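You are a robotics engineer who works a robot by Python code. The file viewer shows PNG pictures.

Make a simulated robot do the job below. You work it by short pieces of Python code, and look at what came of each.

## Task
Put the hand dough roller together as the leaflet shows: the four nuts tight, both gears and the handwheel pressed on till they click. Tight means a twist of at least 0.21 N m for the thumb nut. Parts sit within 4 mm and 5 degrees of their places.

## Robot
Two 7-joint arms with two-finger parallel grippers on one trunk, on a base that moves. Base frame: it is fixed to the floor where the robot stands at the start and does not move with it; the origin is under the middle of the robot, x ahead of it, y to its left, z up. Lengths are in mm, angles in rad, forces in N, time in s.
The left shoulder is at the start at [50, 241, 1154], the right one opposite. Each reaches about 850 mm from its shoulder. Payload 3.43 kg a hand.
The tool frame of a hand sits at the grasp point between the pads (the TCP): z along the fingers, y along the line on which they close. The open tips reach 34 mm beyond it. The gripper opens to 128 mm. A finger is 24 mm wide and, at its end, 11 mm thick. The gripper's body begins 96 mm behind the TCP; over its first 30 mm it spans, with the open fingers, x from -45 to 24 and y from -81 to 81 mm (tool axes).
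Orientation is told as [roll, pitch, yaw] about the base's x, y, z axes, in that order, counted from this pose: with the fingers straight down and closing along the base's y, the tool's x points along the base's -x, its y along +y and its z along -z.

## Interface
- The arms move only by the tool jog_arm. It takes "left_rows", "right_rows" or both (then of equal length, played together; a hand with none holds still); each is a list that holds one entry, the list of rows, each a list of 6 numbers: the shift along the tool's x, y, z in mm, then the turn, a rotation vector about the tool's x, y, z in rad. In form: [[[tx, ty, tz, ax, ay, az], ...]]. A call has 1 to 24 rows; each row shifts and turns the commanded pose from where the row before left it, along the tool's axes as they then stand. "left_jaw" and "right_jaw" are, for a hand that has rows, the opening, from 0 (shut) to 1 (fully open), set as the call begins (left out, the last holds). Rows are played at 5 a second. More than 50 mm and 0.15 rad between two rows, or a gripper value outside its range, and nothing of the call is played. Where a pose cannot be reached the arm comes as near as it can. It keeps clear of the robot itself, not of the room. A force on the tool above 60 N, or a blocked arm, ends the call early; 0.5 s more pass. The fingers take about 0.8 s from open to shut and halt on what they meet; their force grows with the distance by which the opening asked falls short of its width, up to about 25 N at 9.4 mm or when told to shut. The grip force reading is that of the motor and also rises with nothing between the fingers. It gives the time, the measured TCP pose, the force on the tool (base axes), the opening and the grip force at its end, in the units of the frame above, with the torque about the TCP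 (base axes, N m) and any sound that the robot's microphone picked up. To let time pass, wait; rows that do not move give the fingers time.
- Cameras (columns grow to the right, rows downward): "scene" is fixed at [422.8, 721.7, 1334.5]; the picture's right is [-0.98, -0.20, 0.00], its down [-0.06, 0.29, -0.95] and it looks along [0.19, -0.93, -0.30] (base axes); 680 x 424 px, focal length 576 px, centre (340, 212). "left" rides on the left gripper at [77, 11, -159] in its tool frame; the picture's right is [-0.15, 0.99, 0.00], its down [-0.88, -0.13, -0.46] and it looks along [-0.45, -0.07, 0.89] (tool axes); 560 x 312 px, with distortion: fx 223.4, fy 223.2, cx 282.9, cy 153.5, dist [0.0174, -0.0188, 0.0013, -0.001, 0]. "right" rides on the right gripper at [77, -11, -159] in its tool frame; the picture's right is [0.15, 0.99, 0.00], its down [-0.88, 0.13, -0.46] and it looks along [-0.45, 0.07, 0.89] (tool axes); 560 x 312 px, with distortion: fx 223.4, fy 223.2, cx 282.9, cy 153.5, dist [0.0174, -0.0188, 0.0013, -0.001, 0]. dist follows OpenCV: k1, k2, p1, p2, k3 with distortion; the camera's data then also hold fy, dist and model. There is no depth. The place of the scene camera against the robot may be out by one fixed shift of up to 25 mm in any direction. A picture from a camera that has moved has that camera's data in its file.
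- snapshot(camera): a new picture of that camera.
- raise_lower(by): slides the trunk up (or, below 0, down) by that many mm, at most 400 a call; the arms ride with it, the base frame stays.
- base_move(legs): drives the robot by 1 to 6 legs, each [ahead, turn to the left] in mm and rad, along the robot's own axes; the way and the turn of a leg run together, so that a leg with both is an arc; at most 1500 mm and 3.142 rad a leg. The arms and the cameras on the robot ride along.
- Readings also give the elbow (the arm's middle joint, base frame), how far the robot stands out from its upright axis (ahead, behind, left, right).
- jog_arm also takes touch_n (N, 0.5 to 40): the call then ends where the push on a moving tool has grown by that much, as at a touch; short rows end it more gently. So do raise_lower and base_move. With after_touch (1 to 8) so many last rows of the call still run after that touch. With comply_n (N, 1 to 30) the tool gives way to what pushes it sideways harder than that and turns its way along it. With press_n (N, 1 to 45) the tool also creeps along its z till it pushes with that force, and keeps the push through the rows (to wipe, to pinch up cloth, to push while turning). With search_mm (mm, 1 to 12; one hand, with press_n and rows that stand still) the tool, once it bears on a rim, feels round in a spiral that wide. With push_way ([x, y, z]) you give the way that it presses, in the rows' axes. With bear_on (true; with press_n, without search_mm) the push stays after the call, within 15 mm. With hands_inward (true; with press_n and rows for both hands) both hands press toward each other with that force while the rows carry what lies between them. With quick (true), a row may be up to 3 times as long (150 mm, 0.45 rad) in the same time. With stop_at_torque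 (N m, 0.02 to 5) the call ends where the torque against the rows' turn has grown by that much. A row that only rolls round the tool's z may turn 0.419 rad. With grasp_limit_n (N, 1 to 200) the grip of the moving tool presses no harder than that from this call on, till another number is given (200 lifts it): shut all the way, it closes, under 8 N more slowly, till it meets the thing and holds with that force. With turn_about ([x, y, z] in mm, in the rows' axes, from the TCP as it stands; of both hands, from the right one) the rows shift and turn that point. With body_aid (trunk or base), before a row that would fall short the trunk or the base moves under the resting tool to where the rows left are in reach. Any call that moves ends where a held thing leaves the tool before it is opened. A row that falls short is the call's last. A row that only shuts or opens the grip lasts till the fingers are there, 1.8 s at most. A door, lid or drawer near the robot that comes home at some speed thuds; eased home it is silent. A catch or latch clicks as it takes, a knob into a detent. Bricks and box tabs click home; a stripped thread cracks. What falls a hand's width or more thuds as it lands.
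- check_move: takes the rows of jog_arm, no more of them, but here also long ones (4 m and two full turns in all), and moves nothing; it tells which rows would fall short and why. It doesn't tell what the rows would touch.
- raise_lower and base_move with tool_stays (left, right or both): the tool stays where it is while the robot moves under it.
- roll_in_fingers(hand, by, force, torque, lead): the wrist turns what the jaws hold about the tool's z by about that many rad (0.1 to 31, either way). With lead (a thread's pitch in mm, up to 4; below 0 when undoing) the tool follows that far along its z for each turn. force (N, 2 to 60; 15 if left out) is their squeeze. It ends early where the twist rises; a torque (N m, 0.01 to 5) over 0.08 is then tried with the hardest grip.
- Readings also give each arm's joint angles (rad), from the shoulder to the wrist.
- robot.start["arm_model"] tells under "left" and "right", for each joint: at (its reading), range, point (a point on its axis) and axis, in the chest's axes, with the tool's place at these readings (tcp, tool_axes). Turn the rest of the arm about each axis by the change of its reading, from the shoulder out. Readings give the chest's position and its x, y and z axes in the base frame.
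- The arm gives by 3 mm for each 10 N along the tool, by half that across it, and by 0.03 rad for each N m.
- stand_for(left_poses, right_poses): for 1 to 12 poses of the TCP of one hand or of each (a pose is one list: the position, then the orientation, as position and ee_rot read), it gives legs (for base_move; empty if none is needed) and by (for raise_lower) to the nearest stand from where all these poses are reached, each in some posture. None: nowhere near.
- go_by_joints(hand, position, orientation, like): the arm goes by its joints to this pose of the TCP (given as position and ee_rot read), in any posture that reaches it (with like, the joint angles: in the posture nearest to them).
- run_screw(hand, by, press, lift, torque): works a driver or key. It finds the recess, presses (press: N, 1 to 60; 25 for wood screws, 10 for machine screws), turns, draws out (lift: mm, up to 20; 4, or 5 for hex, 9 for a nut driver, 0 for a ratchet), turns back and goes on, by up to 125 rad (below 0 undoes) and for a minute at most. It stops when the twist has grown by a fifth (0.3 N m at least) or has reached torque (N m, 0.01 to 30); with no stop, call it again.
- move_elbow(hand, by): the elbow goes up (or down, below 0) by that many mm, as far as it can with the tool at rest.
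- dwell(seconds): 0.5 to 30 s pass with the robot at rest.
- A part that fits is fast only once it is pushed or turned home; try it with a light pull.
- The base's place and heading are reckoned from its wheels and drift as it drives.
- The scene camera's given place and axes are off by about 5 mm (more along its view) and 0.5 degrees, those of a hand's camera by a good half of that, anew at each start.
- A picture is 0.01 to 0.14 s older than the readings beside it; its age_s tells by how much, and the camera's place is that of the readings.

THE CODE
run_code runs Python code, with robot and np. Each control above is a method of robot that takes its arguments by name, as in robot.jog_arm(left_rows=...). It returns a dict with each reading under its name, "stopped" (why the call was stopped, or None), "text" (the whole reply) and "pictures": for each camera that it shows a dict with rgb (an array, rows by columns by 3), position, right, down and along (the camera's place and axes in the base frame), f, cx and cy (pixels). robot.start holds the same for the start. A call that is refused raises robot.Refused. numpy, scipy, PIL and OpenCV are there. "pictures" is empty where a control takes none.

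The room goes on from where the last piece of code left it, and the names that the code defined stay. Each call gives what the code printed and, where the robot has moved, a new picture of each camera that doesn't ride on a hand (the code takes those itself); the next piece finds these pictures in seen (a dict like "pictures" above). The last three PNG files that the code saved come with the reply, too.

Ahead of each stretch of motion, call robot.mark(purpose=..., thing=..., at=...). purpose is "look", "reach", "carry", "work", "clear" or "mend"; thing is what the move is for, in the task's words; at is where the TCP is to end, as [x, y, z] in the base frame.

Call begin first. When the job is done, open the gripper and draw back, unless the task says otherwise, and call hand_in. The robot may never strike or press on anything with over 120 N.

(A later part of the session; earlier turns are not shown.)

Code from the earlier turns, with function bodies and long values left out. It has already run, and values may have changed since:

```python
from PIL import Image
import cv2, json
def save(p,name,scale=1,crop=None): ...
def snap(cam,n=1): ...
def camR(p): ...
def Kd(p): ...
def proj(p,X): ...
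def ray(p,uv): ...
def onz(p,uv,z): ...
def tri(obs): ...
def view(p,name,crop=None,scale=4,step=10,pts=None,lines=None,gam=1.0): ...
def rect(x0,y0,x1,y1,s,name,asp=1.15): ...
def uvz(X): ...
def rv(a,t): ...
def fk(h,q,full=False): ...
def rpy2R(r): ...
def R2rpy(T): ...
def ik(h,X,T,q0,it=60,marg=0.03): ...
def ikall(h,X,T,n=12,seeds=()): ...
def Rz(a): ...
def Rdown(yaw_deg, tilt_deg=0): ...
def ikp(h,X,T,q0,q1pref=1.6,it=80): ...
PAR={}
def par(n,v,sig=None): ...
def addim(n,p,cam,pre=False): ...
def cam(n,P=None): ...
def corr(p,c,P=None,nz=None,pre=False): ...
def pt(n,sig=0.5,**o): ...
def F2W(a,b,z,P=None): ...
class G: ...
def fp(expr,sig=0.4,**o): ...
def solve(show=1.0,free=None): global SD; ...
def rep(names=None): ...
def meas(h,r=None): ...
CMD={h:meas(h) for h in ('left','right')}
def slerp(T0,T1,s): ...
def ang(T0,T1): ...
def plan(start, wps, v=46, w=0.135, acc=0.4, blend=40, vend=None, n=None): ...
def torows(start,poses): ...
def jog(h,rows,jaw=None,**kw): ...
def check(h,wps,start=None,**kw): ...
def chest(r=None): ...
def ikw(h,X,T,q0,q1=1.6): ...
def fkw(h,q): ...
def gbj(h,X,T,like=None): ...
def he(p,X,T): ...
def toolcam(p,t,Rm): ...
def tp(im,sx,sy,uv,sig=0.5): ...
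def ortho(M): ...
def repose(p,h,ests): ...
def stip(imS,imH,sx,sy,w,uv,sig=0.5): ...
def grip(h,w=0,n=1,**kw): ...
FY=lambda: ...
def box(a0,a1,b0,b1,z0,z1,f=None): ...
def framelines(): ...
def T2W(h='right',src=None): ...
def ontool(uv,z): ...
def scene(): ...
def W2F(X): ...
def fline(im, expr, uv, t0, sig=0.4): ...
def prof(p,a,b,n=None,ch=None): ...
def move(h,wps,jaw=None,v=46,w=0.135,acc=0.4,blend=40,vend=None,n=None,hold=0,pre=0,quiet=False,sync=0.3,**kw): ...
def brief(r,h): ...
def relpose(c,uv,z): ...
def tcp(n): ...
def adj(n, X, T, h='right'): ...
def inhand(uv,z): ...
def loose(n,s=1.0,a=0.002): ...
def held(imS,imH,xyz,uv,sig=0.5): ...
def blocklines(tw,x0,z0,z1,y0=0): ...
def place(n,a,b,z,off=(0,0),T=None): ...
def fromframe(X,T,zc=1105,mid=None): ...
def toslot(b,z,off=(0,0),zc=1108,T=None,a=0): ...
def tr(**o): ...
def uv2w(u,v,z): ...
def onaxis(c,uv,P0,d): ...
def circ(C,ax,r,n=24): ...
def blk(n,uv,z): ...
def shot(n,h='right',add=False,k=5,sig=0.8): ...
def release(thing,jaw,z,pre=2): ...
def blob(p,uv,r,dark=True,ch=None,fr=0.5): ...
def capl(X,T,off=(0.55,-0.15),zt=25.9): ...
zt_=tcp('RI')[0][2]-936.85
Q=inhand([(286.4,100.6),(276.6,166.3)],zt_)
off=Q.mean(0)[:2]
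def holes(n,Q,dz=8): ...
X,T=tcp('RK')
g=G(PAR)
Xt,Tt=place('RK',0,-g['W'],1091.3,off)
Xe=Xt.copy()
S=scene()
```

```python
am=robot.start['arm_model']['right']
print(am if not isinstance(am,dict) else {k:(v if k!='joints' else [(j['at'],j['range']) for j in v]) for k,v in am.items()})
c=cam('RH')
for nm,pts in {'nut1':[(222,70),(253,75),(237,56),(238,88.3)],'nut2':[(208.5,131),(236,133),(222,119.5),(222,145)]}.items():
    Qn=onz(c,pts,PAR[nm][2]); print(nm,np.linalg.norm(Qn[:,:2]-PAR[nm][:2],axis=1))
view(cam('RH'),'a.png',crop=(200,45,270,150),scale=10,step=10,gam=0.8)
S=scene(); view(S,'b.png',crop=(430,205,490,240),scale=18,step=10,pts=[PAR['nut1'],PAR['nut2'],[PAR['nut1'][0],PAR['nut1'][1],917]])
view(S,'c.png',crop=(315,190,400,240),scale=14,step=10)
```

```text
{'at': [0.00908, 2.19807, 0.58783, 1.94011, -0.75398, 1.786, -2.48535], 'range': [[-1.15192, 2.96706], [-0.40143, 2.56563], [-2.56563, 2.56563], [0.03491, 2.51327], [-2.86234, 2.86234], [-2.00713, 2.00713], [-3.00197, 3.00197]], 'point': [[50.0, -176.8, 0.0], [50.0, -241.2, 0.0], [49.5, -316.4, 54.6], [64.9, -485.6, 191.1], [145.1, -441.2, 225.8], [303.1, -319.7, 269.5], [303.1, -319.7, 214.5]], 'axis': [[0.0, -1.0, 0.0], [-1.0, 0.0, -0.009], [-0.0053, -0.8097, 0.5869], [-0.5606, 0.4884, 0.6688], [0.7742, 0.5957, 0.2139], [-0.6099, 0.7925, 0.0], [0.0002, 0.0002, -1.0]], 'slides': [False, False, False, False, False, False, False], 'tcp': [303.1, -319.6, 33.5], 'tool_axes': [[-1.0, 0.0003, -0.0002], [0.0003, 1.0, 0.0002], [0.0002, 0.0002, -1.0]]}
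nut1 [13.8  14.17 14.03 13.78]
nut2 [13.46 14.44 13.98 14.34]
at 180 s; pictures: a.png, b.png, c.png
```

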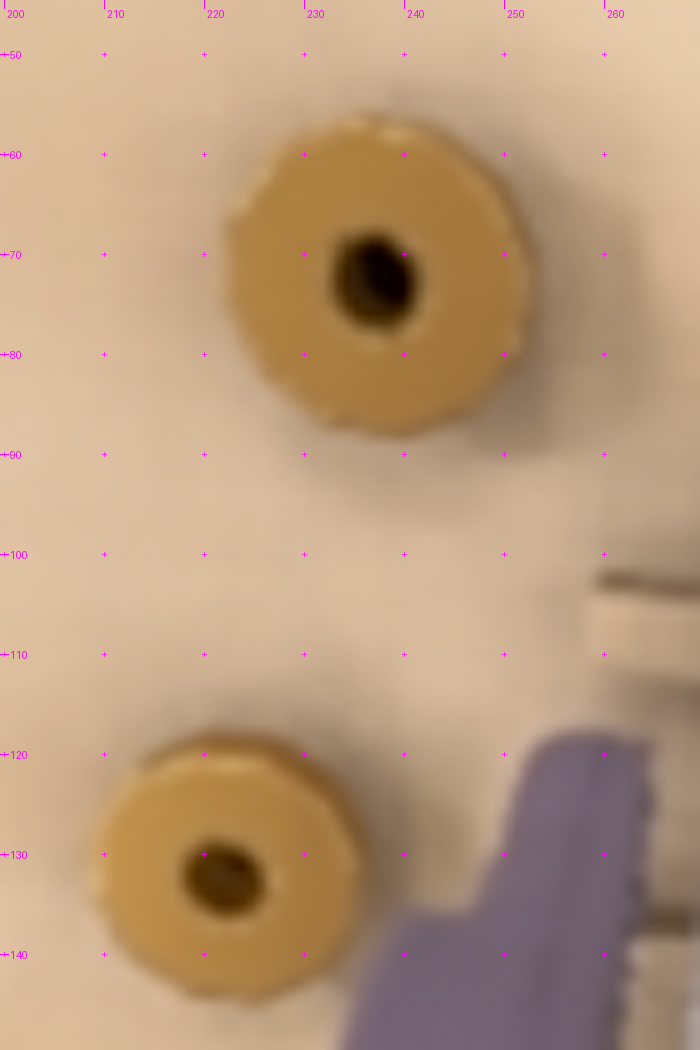

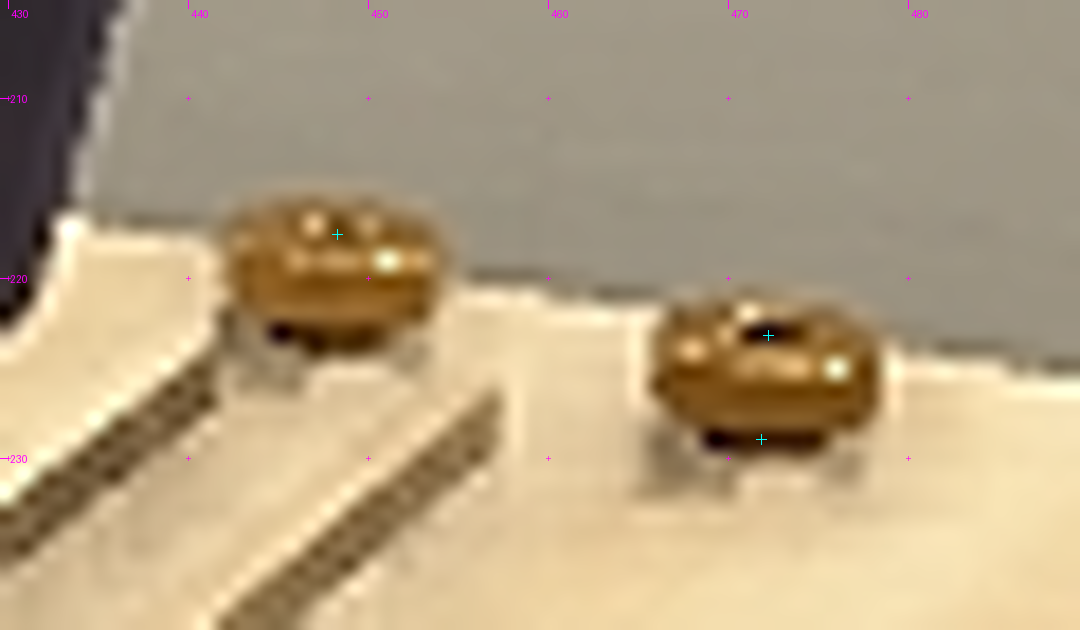

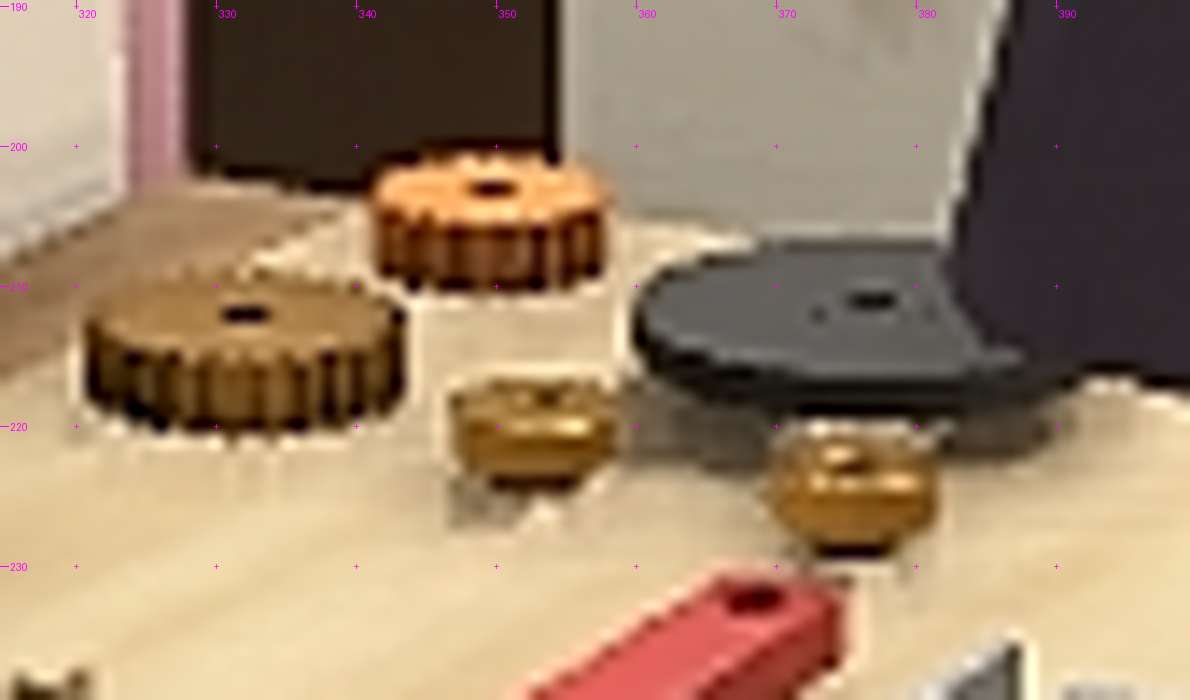

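```python
r=release('second grey cap',38,1102)
n4=PAR['nut4']; Tn=Rdown(58)
robot.mark(purpose='reach',thing='first thumb nut',at=[float(n4[0]),float(n4[1]),957])
X0,T0=CMD['right']
wps=[(F2W(0,-125,1112),T0,10),([n4[0],n4[1]+40,1060],slerp(T0,Tn,0.9),50),([n4[0],n4[1],1010],Tn,25),([n4[0],n4[1],977],Tn)]
r=move('right',wps,v=49,w=0.14,sync=0)
shot('RL',add=True); S=scene()
view(cam('RL'),'a.png',crop=(180,20,380,190),scale=5,pts=[PAR[k] for k in ['nut4','nut3','wheel','brown','orange']])
view(S,'b.png',crop=(240,220,340,300),scale=10,step=10)
view(cam('RL'),'c.png',scale=2,step=50)
```

```text
t=184.9 right pos [ 599.8 -498.1  977.2] F-frame [  82.93 -621.48  977.2 ] rpy [-0.    0.17 57.81] err [-0.76  0.72  0.2 ] [-0.15  0.09 -0.19]
   F [0.  0.6 0.6] M [-0.01  0.   -0.01] w 37.8 g 0.0 q [ 1.48  1.49 -1.47  1.03  1.56 -1.58 -1.35] elbow z 1211.3 chest z 1214.2
RL est-cmd [-1.04  1.05 -0.11] [-0.12  0.05 -0.17]
at 185 s; pictures: scene, a.png, b.png, c.png
```

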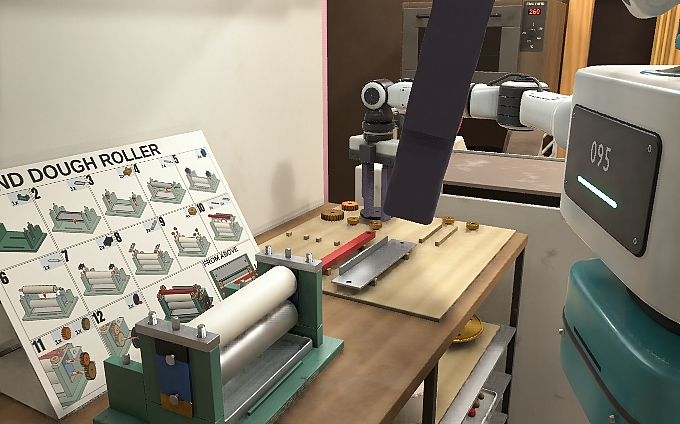

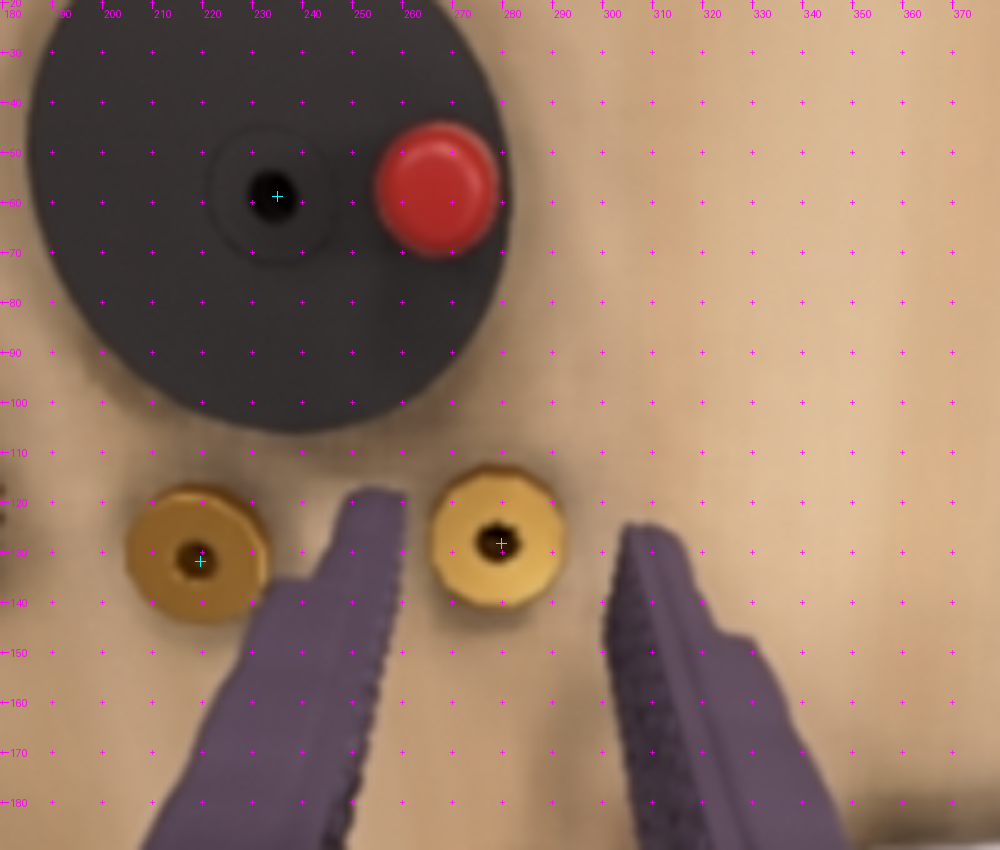

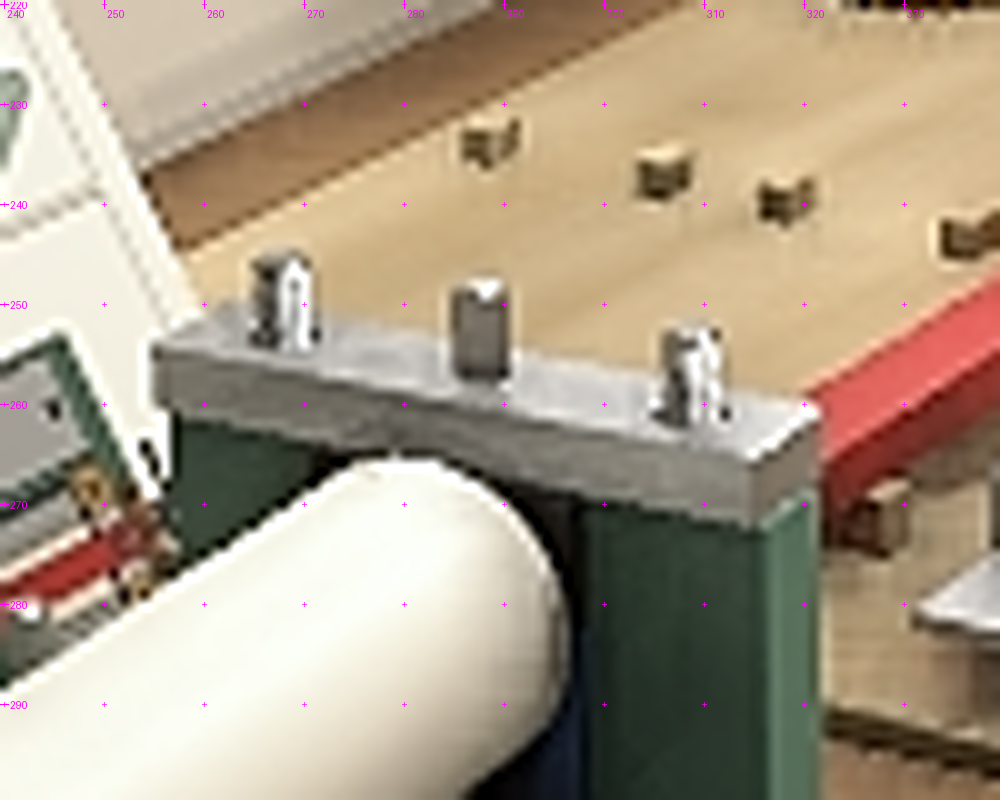

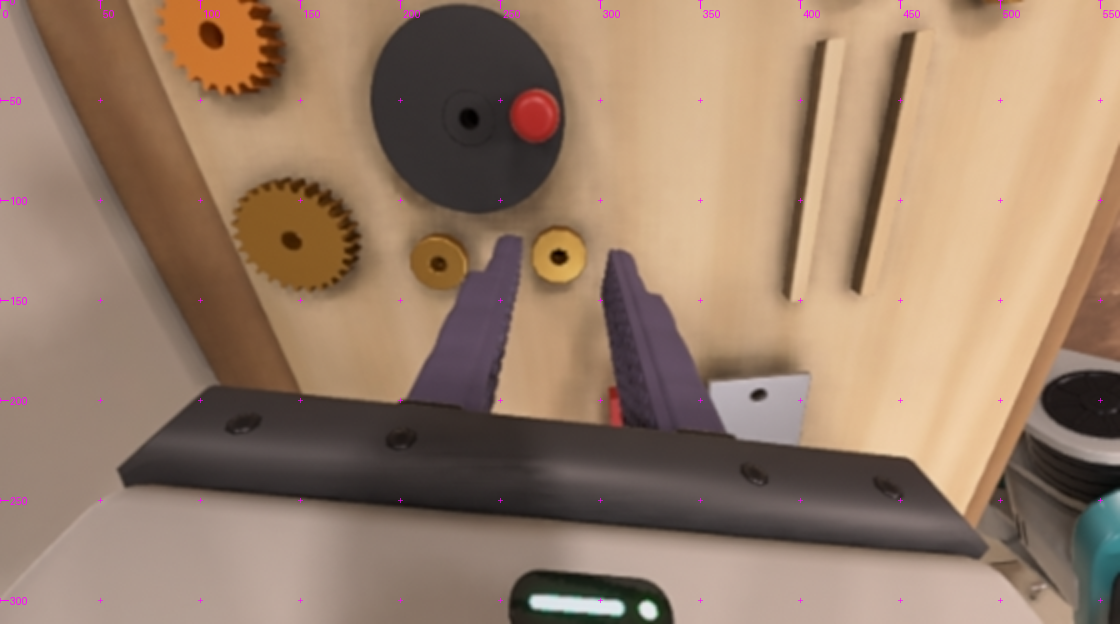

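```python
pt('nut4',0.4,RL=(279.1,128.0)); pt('nut3',0.5,RL=(218.8,131.6)); pt('wheel',0.5,RL=(234.1,58.7)); pt('brown',0.6,RL=(145.6,120.0)); pt('orange',0.6,RL=(105.3,17.5)); pt('plateHR',0.6,RL=(379.0,197.2))
solve(1.0)
for k in ['nut4','nut3','wheel','brown','orange']: print(k,PAR[k])
n4=PAR['nut4']
Xt,Tt=adj('RL',[n4[0],n4[1],957.3],Rdown(58)); print(Xt-CMD['right'][0])
Xm=Xt.copy(); Xm[2]+=10
r=move('right',[(Xm,Tt,4),(Xt,Tt)],v=6,sync=0)
r=grip('right',0)
shot('RM')
view(cam('RM'),'a.png',crop=(245,95,320,170),scale=12)
```

```text
res La -P,-W-T,zp [-1.16 -0.22]
  res L0 trayNL [-0.27  1.47]
  res L0 trayNR [-0.25  1.13]
  res R0 trayFR [-1.03  0.84]
rms 0.27888406194335214
nut4 [ 600.73 -498.99  930.54]
nut3 [ 656.18 -519.86  930.39]
wheel [ 608.41 -571.36  934.65]
brown [ 713.21 -558.88  930.22]
orange [ 685.91 -639.09  930.75]
[  1.44  -1.29 -19.75]
t=186.2 right pos [ 600.6 -498.6  958.3] F-frame [  83.77 -621.78  958.3 ] rpy [-0.    0.17 57.81] err [-0.56  0.66  1.14] [-0.25  0.14 -0.36]
   F [-0.7  0.5  0.2] M [0.04 0.01 0.02] w 37.8 g 0.1 q [ 1.44  1.48 -1.49  1.01  1.59 -1.52 -1.36] elbow z 1209.0 chest z 1214.2
t=187.0 right pos [ 600.6 -498.6  958.2] F-frame [  83.77 -621.78  958.2 ] rpy [ 0.06  0.06 58.33] err [-0.56  0.66  1.04] [-0.12  0.13  0.16]
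   F [-1.2 -0.3  0.5] M [-0.02  0.03  0.03] w 26.5 g 24.9 q [ 1.44  1.48 -1.49  1.01  1.59 -1.52 -1.37] elbow z 1209.0 chest z 1214.2
RM est-cmd [-0.69 -0.35  0.75] [-0.1   0.09  0.09]
at 187 s; pictures: scene, a.png
```

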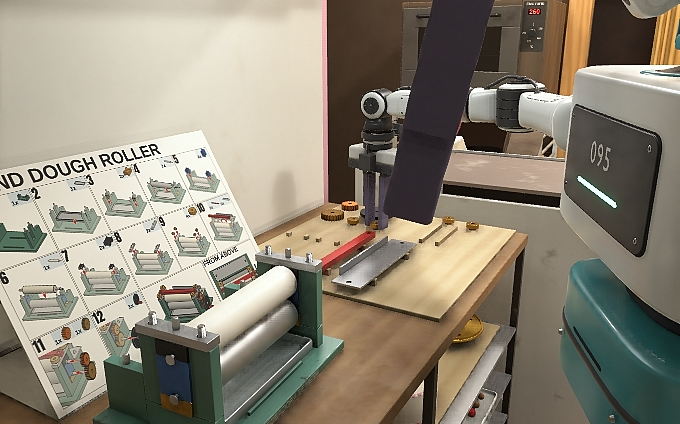

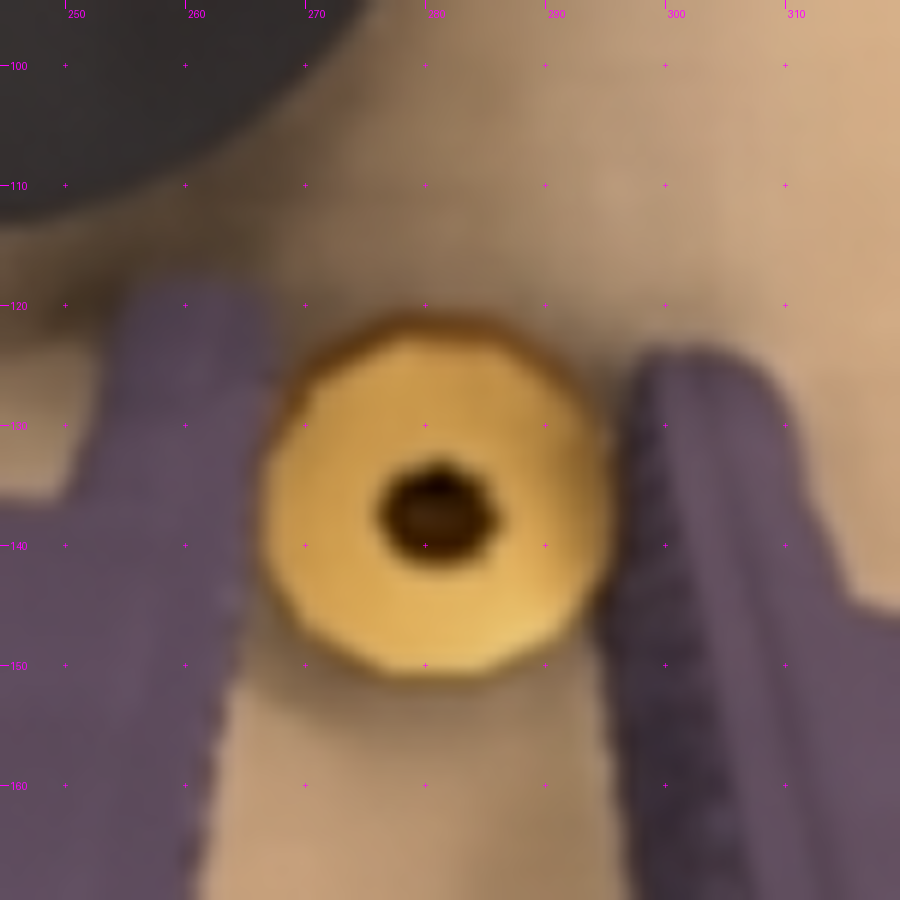

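```python
zt_=tcp('RM')[0][2]-PAR['nut4'][2]; Q=inhand([(281.0,137.4)],zt_); off=Q[0][:2]; g=G(PAR)
def tostud(a,b,z,off,T,zc=1124):
    X0,T0=CMD['right']; Xt=F2W(a,b,z)-T@np.array([off[0],off[1],0])
    return [([X0[0],X0[1],X0[2]+70],T0,45),(F2W(-30,-215,zc),T,55),([Xt[0],Xt[1],zc],T,16),(Xt,T)]
Ts=Rdown(58); Xt=F2W(-g['sa'],g['W'],1103)
robot.mark(purpose='carry',thing='first thumb nut',at=[float(Xt[0]),float(Xt[1]),1096])
r=move('right',tostud(-g['sa'],g['W'],1104,off,Ts),v=49,sync=0)
shot('RN',add=True); S=scene(); holes('RN',Q,13.5); X,T=tcp('RN')
def nutl(X,T,q):
    return [[X+T@(q+np.array([rr*np.cos(t),rr*np.sin(t),dz])) for t in np.linspace(0,2*np.pi,25)] for rr,dz in [(14,0),(14,8),(8.5,13.5)]]
view(cam('RN'),'a.png',crop=(190,60,370,200),scale=6,lines=framelines())
view(S,'b.png',crop=(160,270,240,360),scale=11,lines=framelines()+nutl(X,T,Q[0]))
```

```text
in hand [[-1.1, 0.1, 27.2]] mean [-1.09  0.15 27.22]
t=190.0 right pos [ 601.7  -51.  1123.6] F-frame [ -29.22 -188.68 1123.6 ] rpy [-0.23  0.11 57.58] err [-0.73  0.07  1.07] [-0.22 -0.13 -0.42]
   F [-0.6  0.1  0.1] M [ 0.06 -0.05 -0.02] w 0.1 g 19.6 q [ 1.85  0.95 -1.44  1.88  1.84 -1.86  0.1 ] elbow z 1269.9 chest z 1212.9
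   >> heard: thud | stopped in row 13 (right hand): the held thing left the tool; the commanded pose is now the measured one
RN est-cmd [-0.5   0.12  1.44] [-0.17 -0.07 -0.36]
holes [[-28.7, -187.6, 1083.0]]
at 190 s; pictures: scene, a.png, b.png
```

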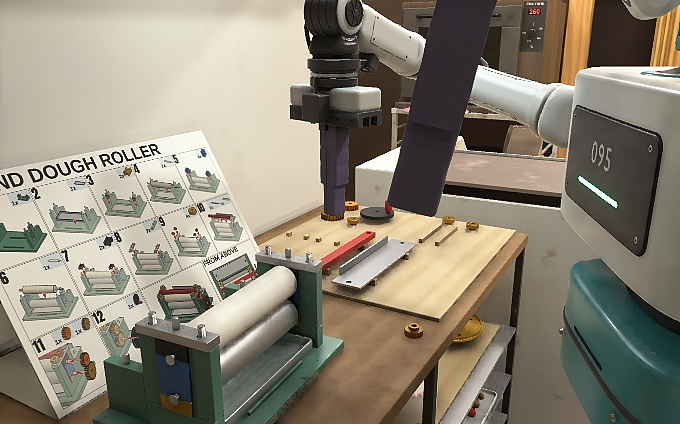

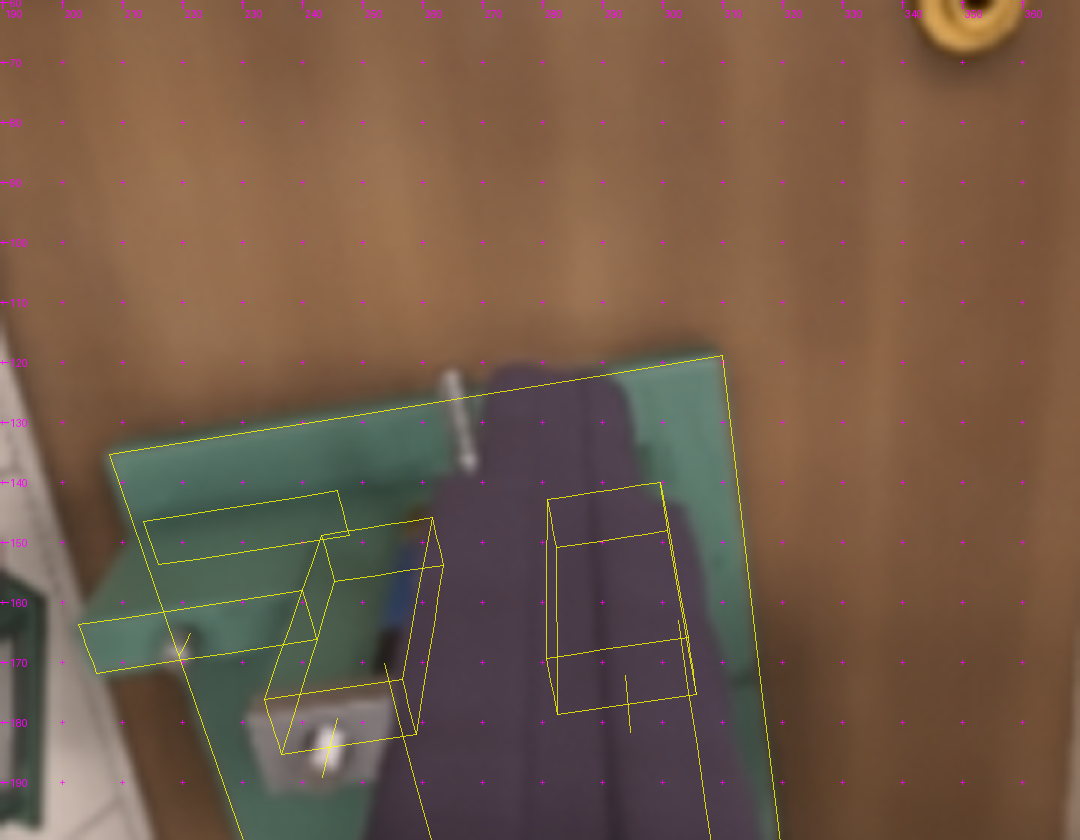

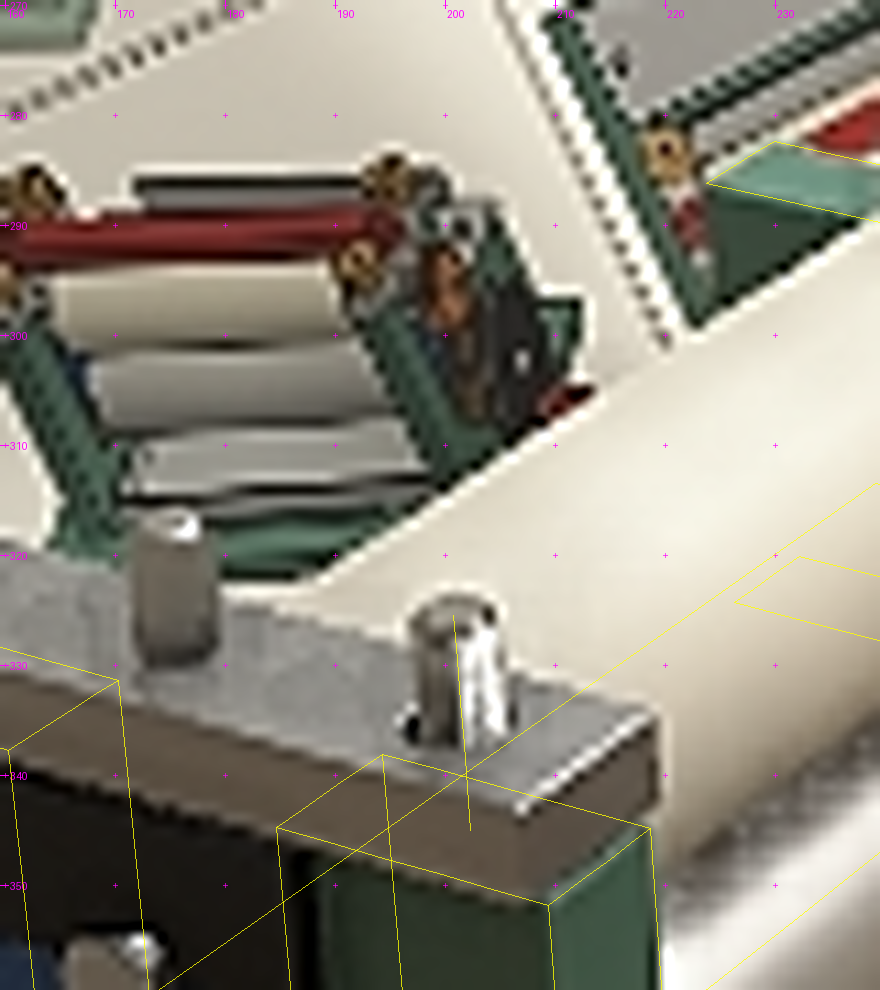

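```python
view(S,'a.png',crop=(390,310,440,350),scale=20,step=10)
view(cam('RN'),'b.png',scale=2,step=50)
view(cam('RN'),'c.png',crop=(320,25,385,85),scale=14,step=10)
```

```text
at 190 s; pictures: a.png, b.png, c.png
```

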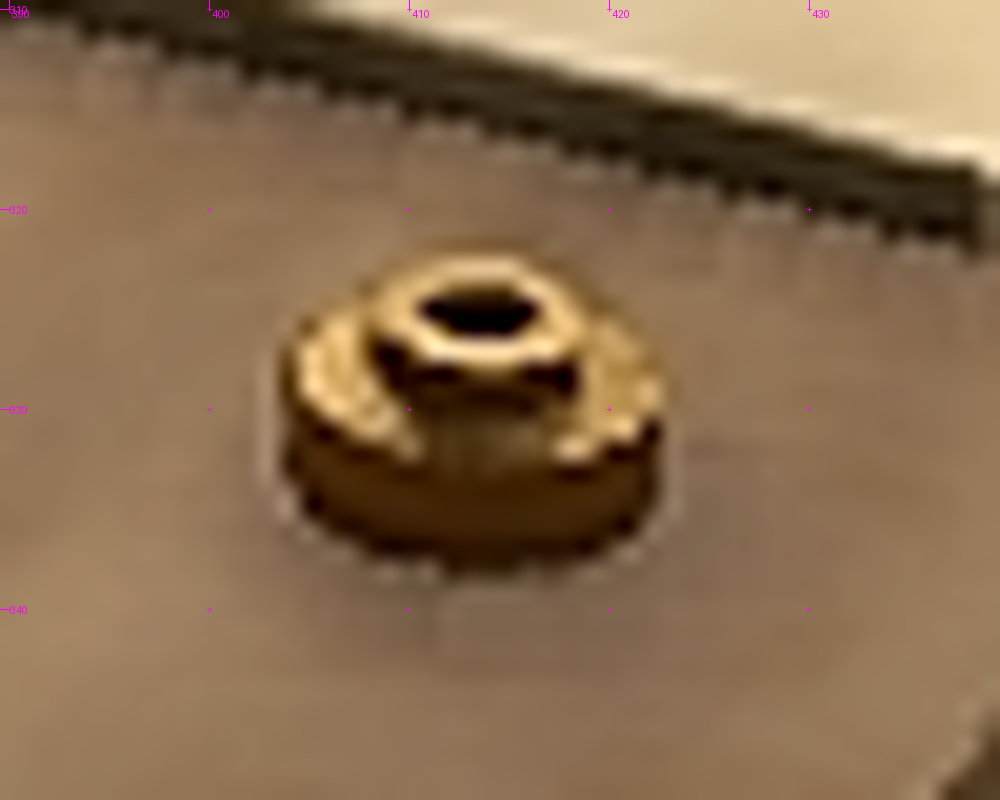

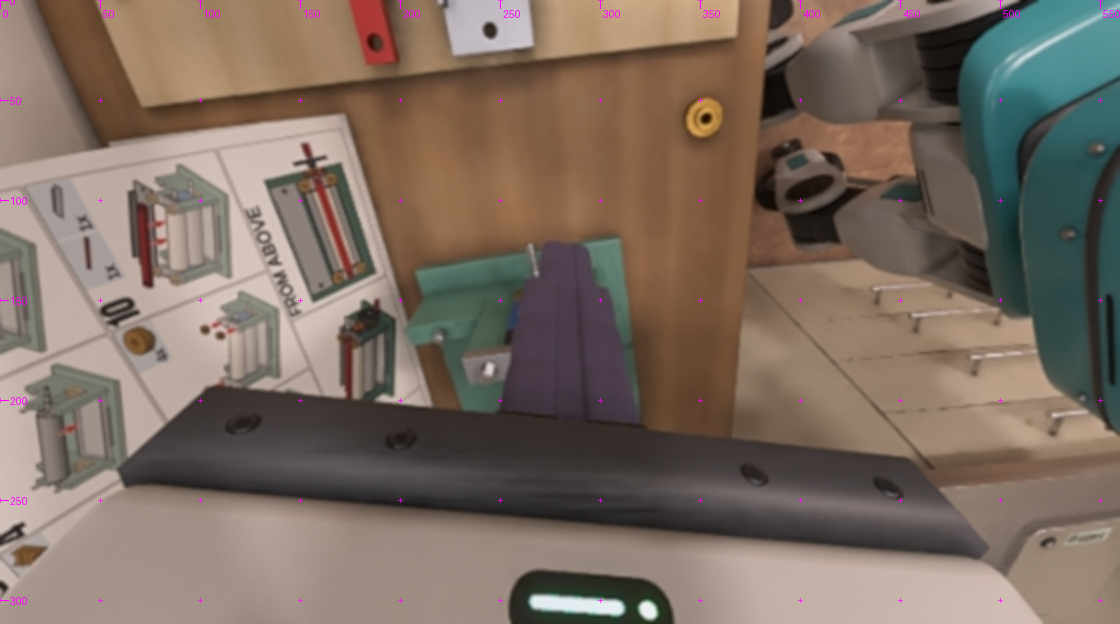

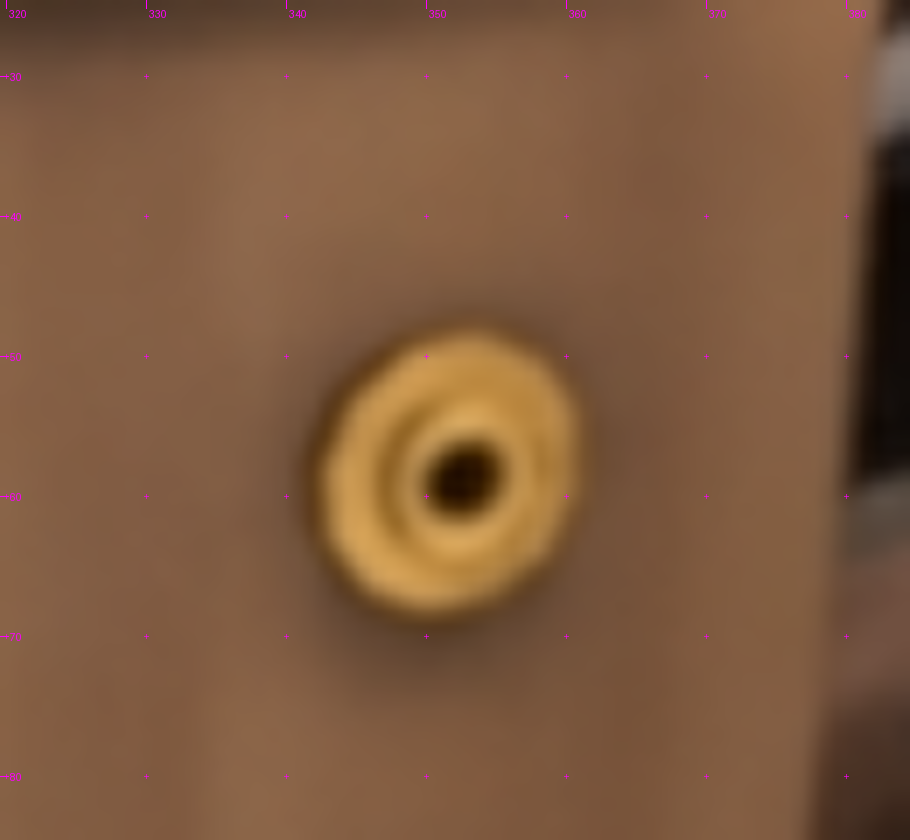

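```python
view(S,'a.png',crop=(300,185,540,350),scale=5,step=0,pts=[PAR[k] for k in ['nut1','nut2','nut3','wheel','brown','orange','redHR','plateHR','plateHL']])
pl=snap('left',4); view(pl,'b.png',scale=2,step=50)
view(S,'c.png',crop=(310,110,365,230),scale=9,step=10,gam=0.6)
```

```text
at 190 s; pictures: a.png, b.png, c.png
```

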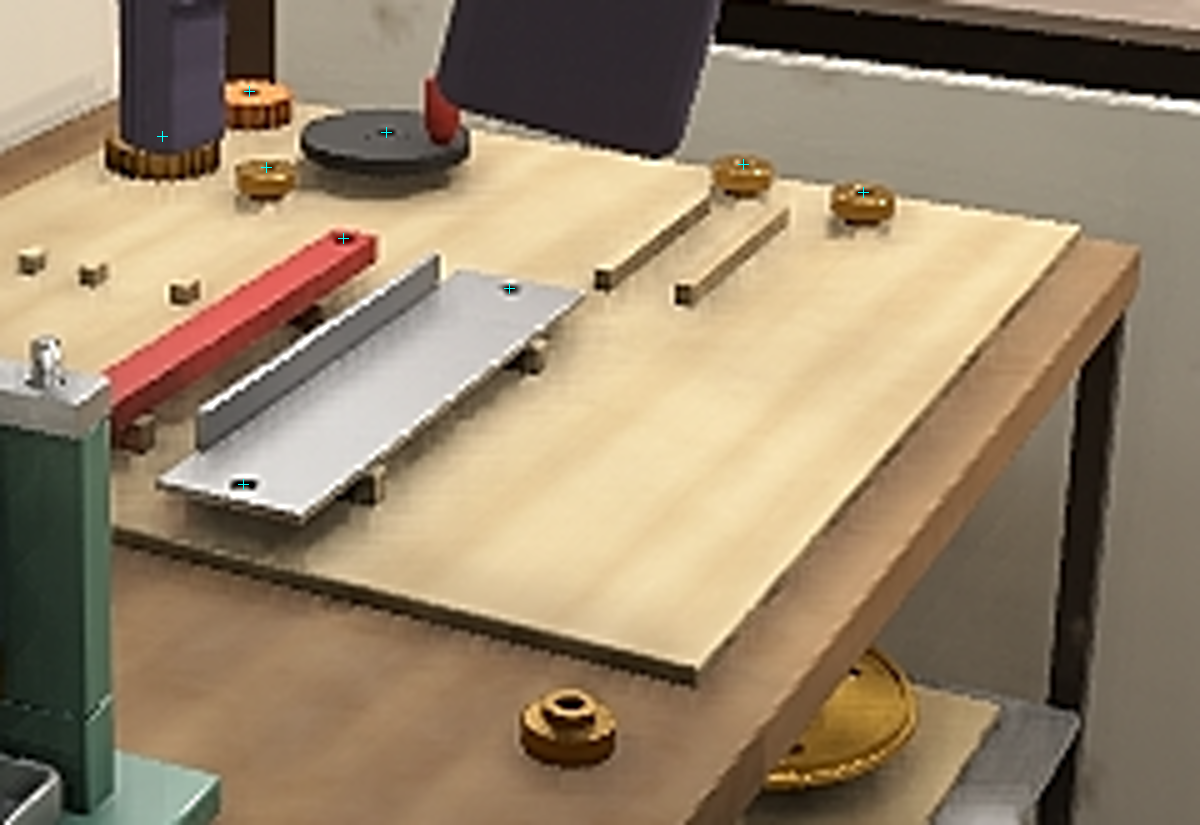

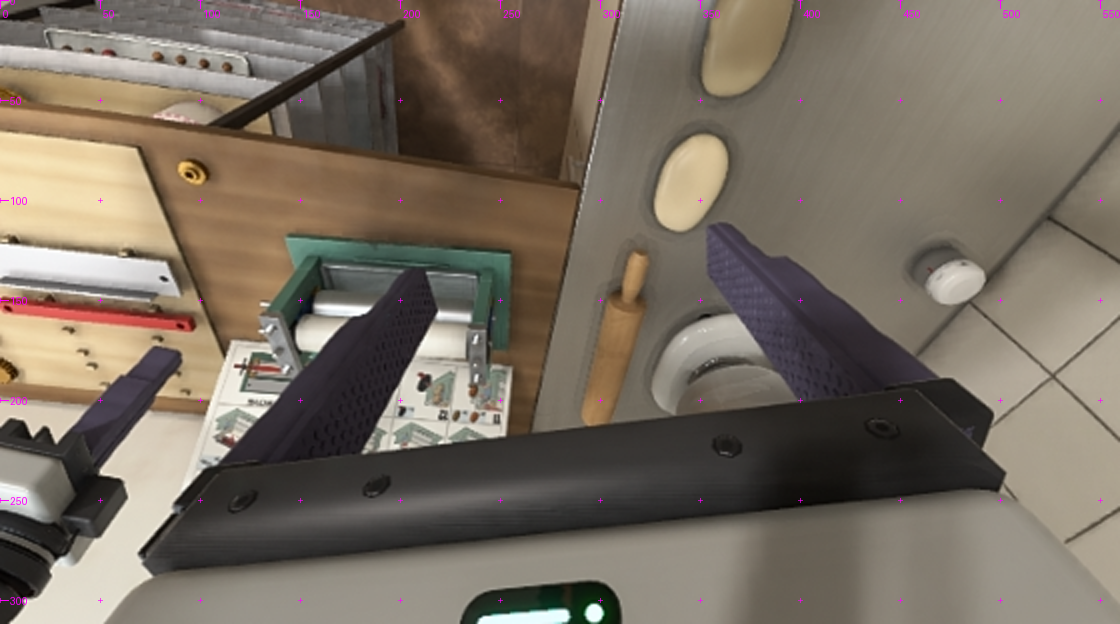

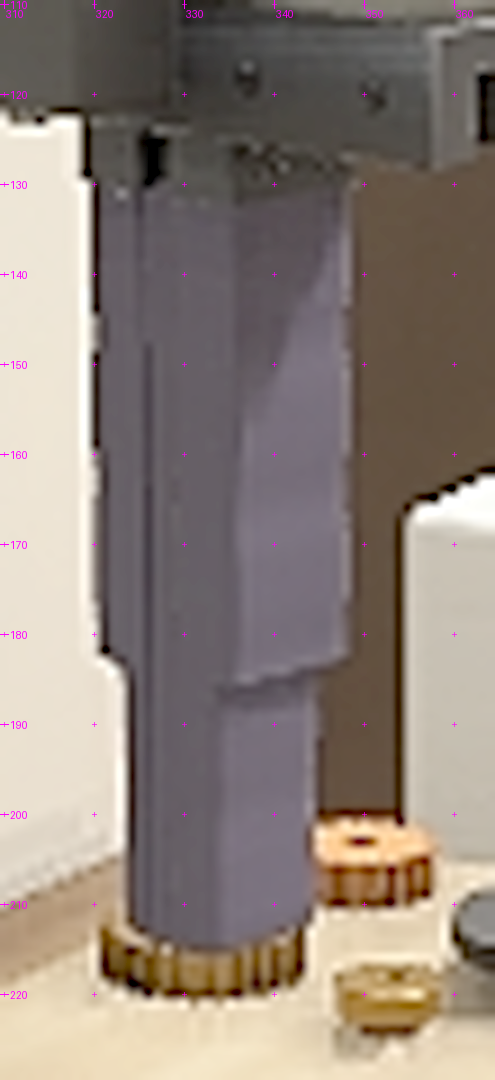

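```python
pt('nutF',0.5,RN=(352.6,58.7),S=(413.5,325.1)); fp('(a0,-Bh,zb)',0.6,RN=(310.3,118.0)); fp('(a1,-Bh,zb)',0.6,RN=(207.5,134.8)); pt('plateHL',0.5,RN=(244.8,15.2)); pt('redHL',0.5,RN=(187.6,21.2))
solve(1.0); print(PAR['nutF'],G(PAR)['zt'])
def rect(c,C,R=22,res=0.1):
    n=int(2*R/res); s=(np.arange(n)+0.5)*res-R
    xx,yy=np.meshgrid(s,-s); P=np.c_[C[0]+xx.ravel(),C[1]+yy.ravel(),np.full(n*n,C[2])]
    uv=proj(c,P).astype(np.float32)
    return cv2.remap(c['rgb'],uv[:,0].reshape(n,n),uv[:,1].reshape(n,n),cv2.INTER_CUBIC)
def facets(c,C,plot=None):
    # radial edge of the brass colour -> phase of the 12 flats (normal direction, deg, base frame)
    th=np.radians(np.arange(0,360,2.)); rr=np.arange(11,17,0.1)
    P=np.stack([C[0]+np.outer(np.cos(th),rr),C[1]+np.outer(np.sin(th),rr),np.full((len(th),len(rr)),C[2])],-1)
    uv=proj(c,P.reshape(-1,3)).astype(np.float32).reshape(len(th),len(rr),2)
    im=cv2.remap(c['rgb'].astype(np.float32),uv[...,0],uv[...,1],cv2.INTER_CUBIC)
    gq=np.linalg.norm(cv2.GaussianBlur(np.gradient(im,axis=1),(0,0),1.5),axis=2)**3
    e=(gq*rr).sum(1)/gq.sum(1); w=np.ones(len(th))
    A=np.c_[np.ones(len(th)),*[f(k*th) for k in (1,2,3,4) for f in (np.cos,np.sin)],np.cos(12*th),np.sin(12*th)]
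    for _ in range(6):
        x=np.linalg.lstsq(A*w[:,None],e*w,rcond=None)[0]; w=1/np.sqrt(1+((e-A@x)/0.15)**2)
    ph=(np.degrees(np.arctan2(-x[-1],-x[-2]))/12)%30
    print('r %.2f centre %.2f %.2f amp %.2f flats normal %.1f'%(x[0],x[1],x[2],np.hypot(x[-1],x[-2]),ph)); return ph
ims=[]
for n,k in [('RL','nut4'),('RM','nut4'),('RL','nut3'),('RH','nut1'),('RH','nut2'),('RI','nut1')]:
    print(n,k,end=' '); facets(cam(n),PAR[k]); ims.append(rect(cam(n),PAR[k]))
Image.fromarray(np.vstack([np.hstack(ims[:3]),np.hstack(ims[3:])])).save('a.png')
```

```text
  res La -P,-W-T,zp [-1.18 -0.23]
  res L0 trayNL [-0.28  1.48]
  res L0 trayNR [-0.26  1.12]
  res R0 trayFR [-1.05  0.83]
rms 0.28123854997326436
[482.94 -54.09 922.33] 910.0196359120778
RL nut4 r 13.35 centre -0.18 -0.31 amp 0.11 flats normal 3.1
RM nut4 r 13.39 centre 0.19 0.34 amp 0.10 flats normal 4.2
RL nut3 r 14.05 centre 0.17 -0.04 amp 0.07 flats normal 29.9
RH nut1 r 13.90 centre 0.16 0.42 amp 0.12 flats normal 8.2
RH nut2 r 13.97 centre 0.08 0.60 amp 0.08 flats normal 10.6
RI nut1 r 13.85 centre -0.67 -0.15 amp 0.20 flats normal 6.2
at 190 s; pictures: a.png
```

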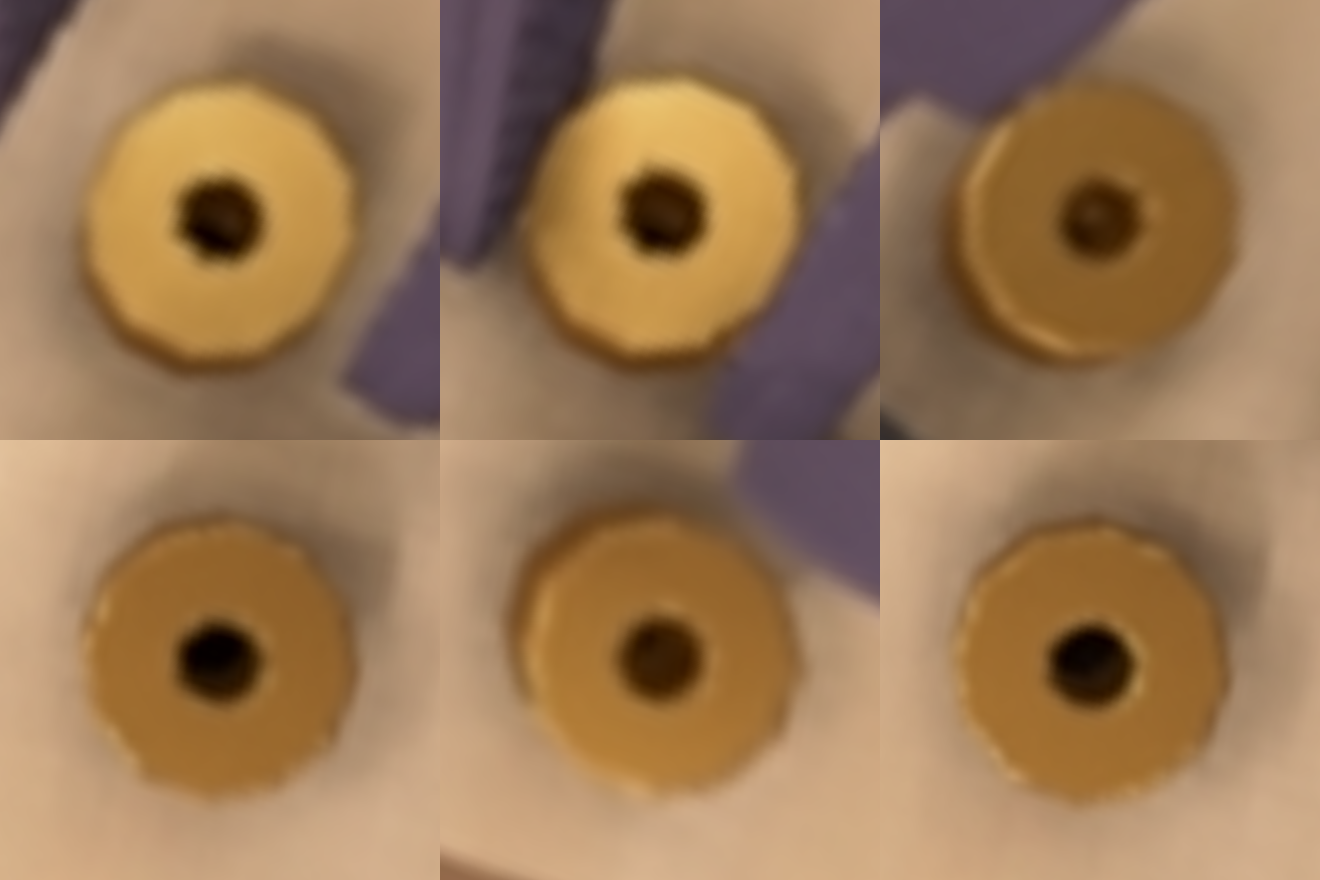

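```python
n3=PAR['nut3']; Tn=Rdown(60)
robot.mark(purpose='reach',thing='thumb nut',at=[float(n3[0]),float(n3[1]),953])
wps=[([n3[0]-5,n3[1]+50,1055],Tn,50),([n3[0],n3[1],1010],Tn,25),([n3[0],n3[1],975],Tn)]
r=move('right',wps,jaw=38,v=49,w=0.14,sync=0)
shot('RO',add=True)
view(cam('RO'),'a.png',crop=(160,20,380,190),scale=5,pts=[PAR[k] for k in ['nut3','wheel','brown','orange']])
facets(cam('RO'),PAR['nut3']); Image.fromarray(rect(cam('RO'),PAR['nut3'])).save('b.png')
```

```text
t=193.0 right pos [ 655.  -518.7  976.1] F-frame [ 141.54 -627.33  976.1 ] rpy [ 0.    0.23 59.59] err [-1.25  1.18  1.1 ] [-0.2   0.12 -0.41]
   F [ 0.  -0.4  0. ] M [0.01 0.   0.02] w 37.8 g 0.0 q [ 1.52  1.17 -1.46  0.47  1.5  -1.58 -1.62] elbow z 1212.0 chest z 1215.8
RO est-cmd [-1.77  0.92  1.68] [-0.2   0.14 -0.42]
r 13.50 centre 0.78 0.09 amp 0.09 flats normal 28.1
at 193 s; pictures: scene, a.png, b.png
```

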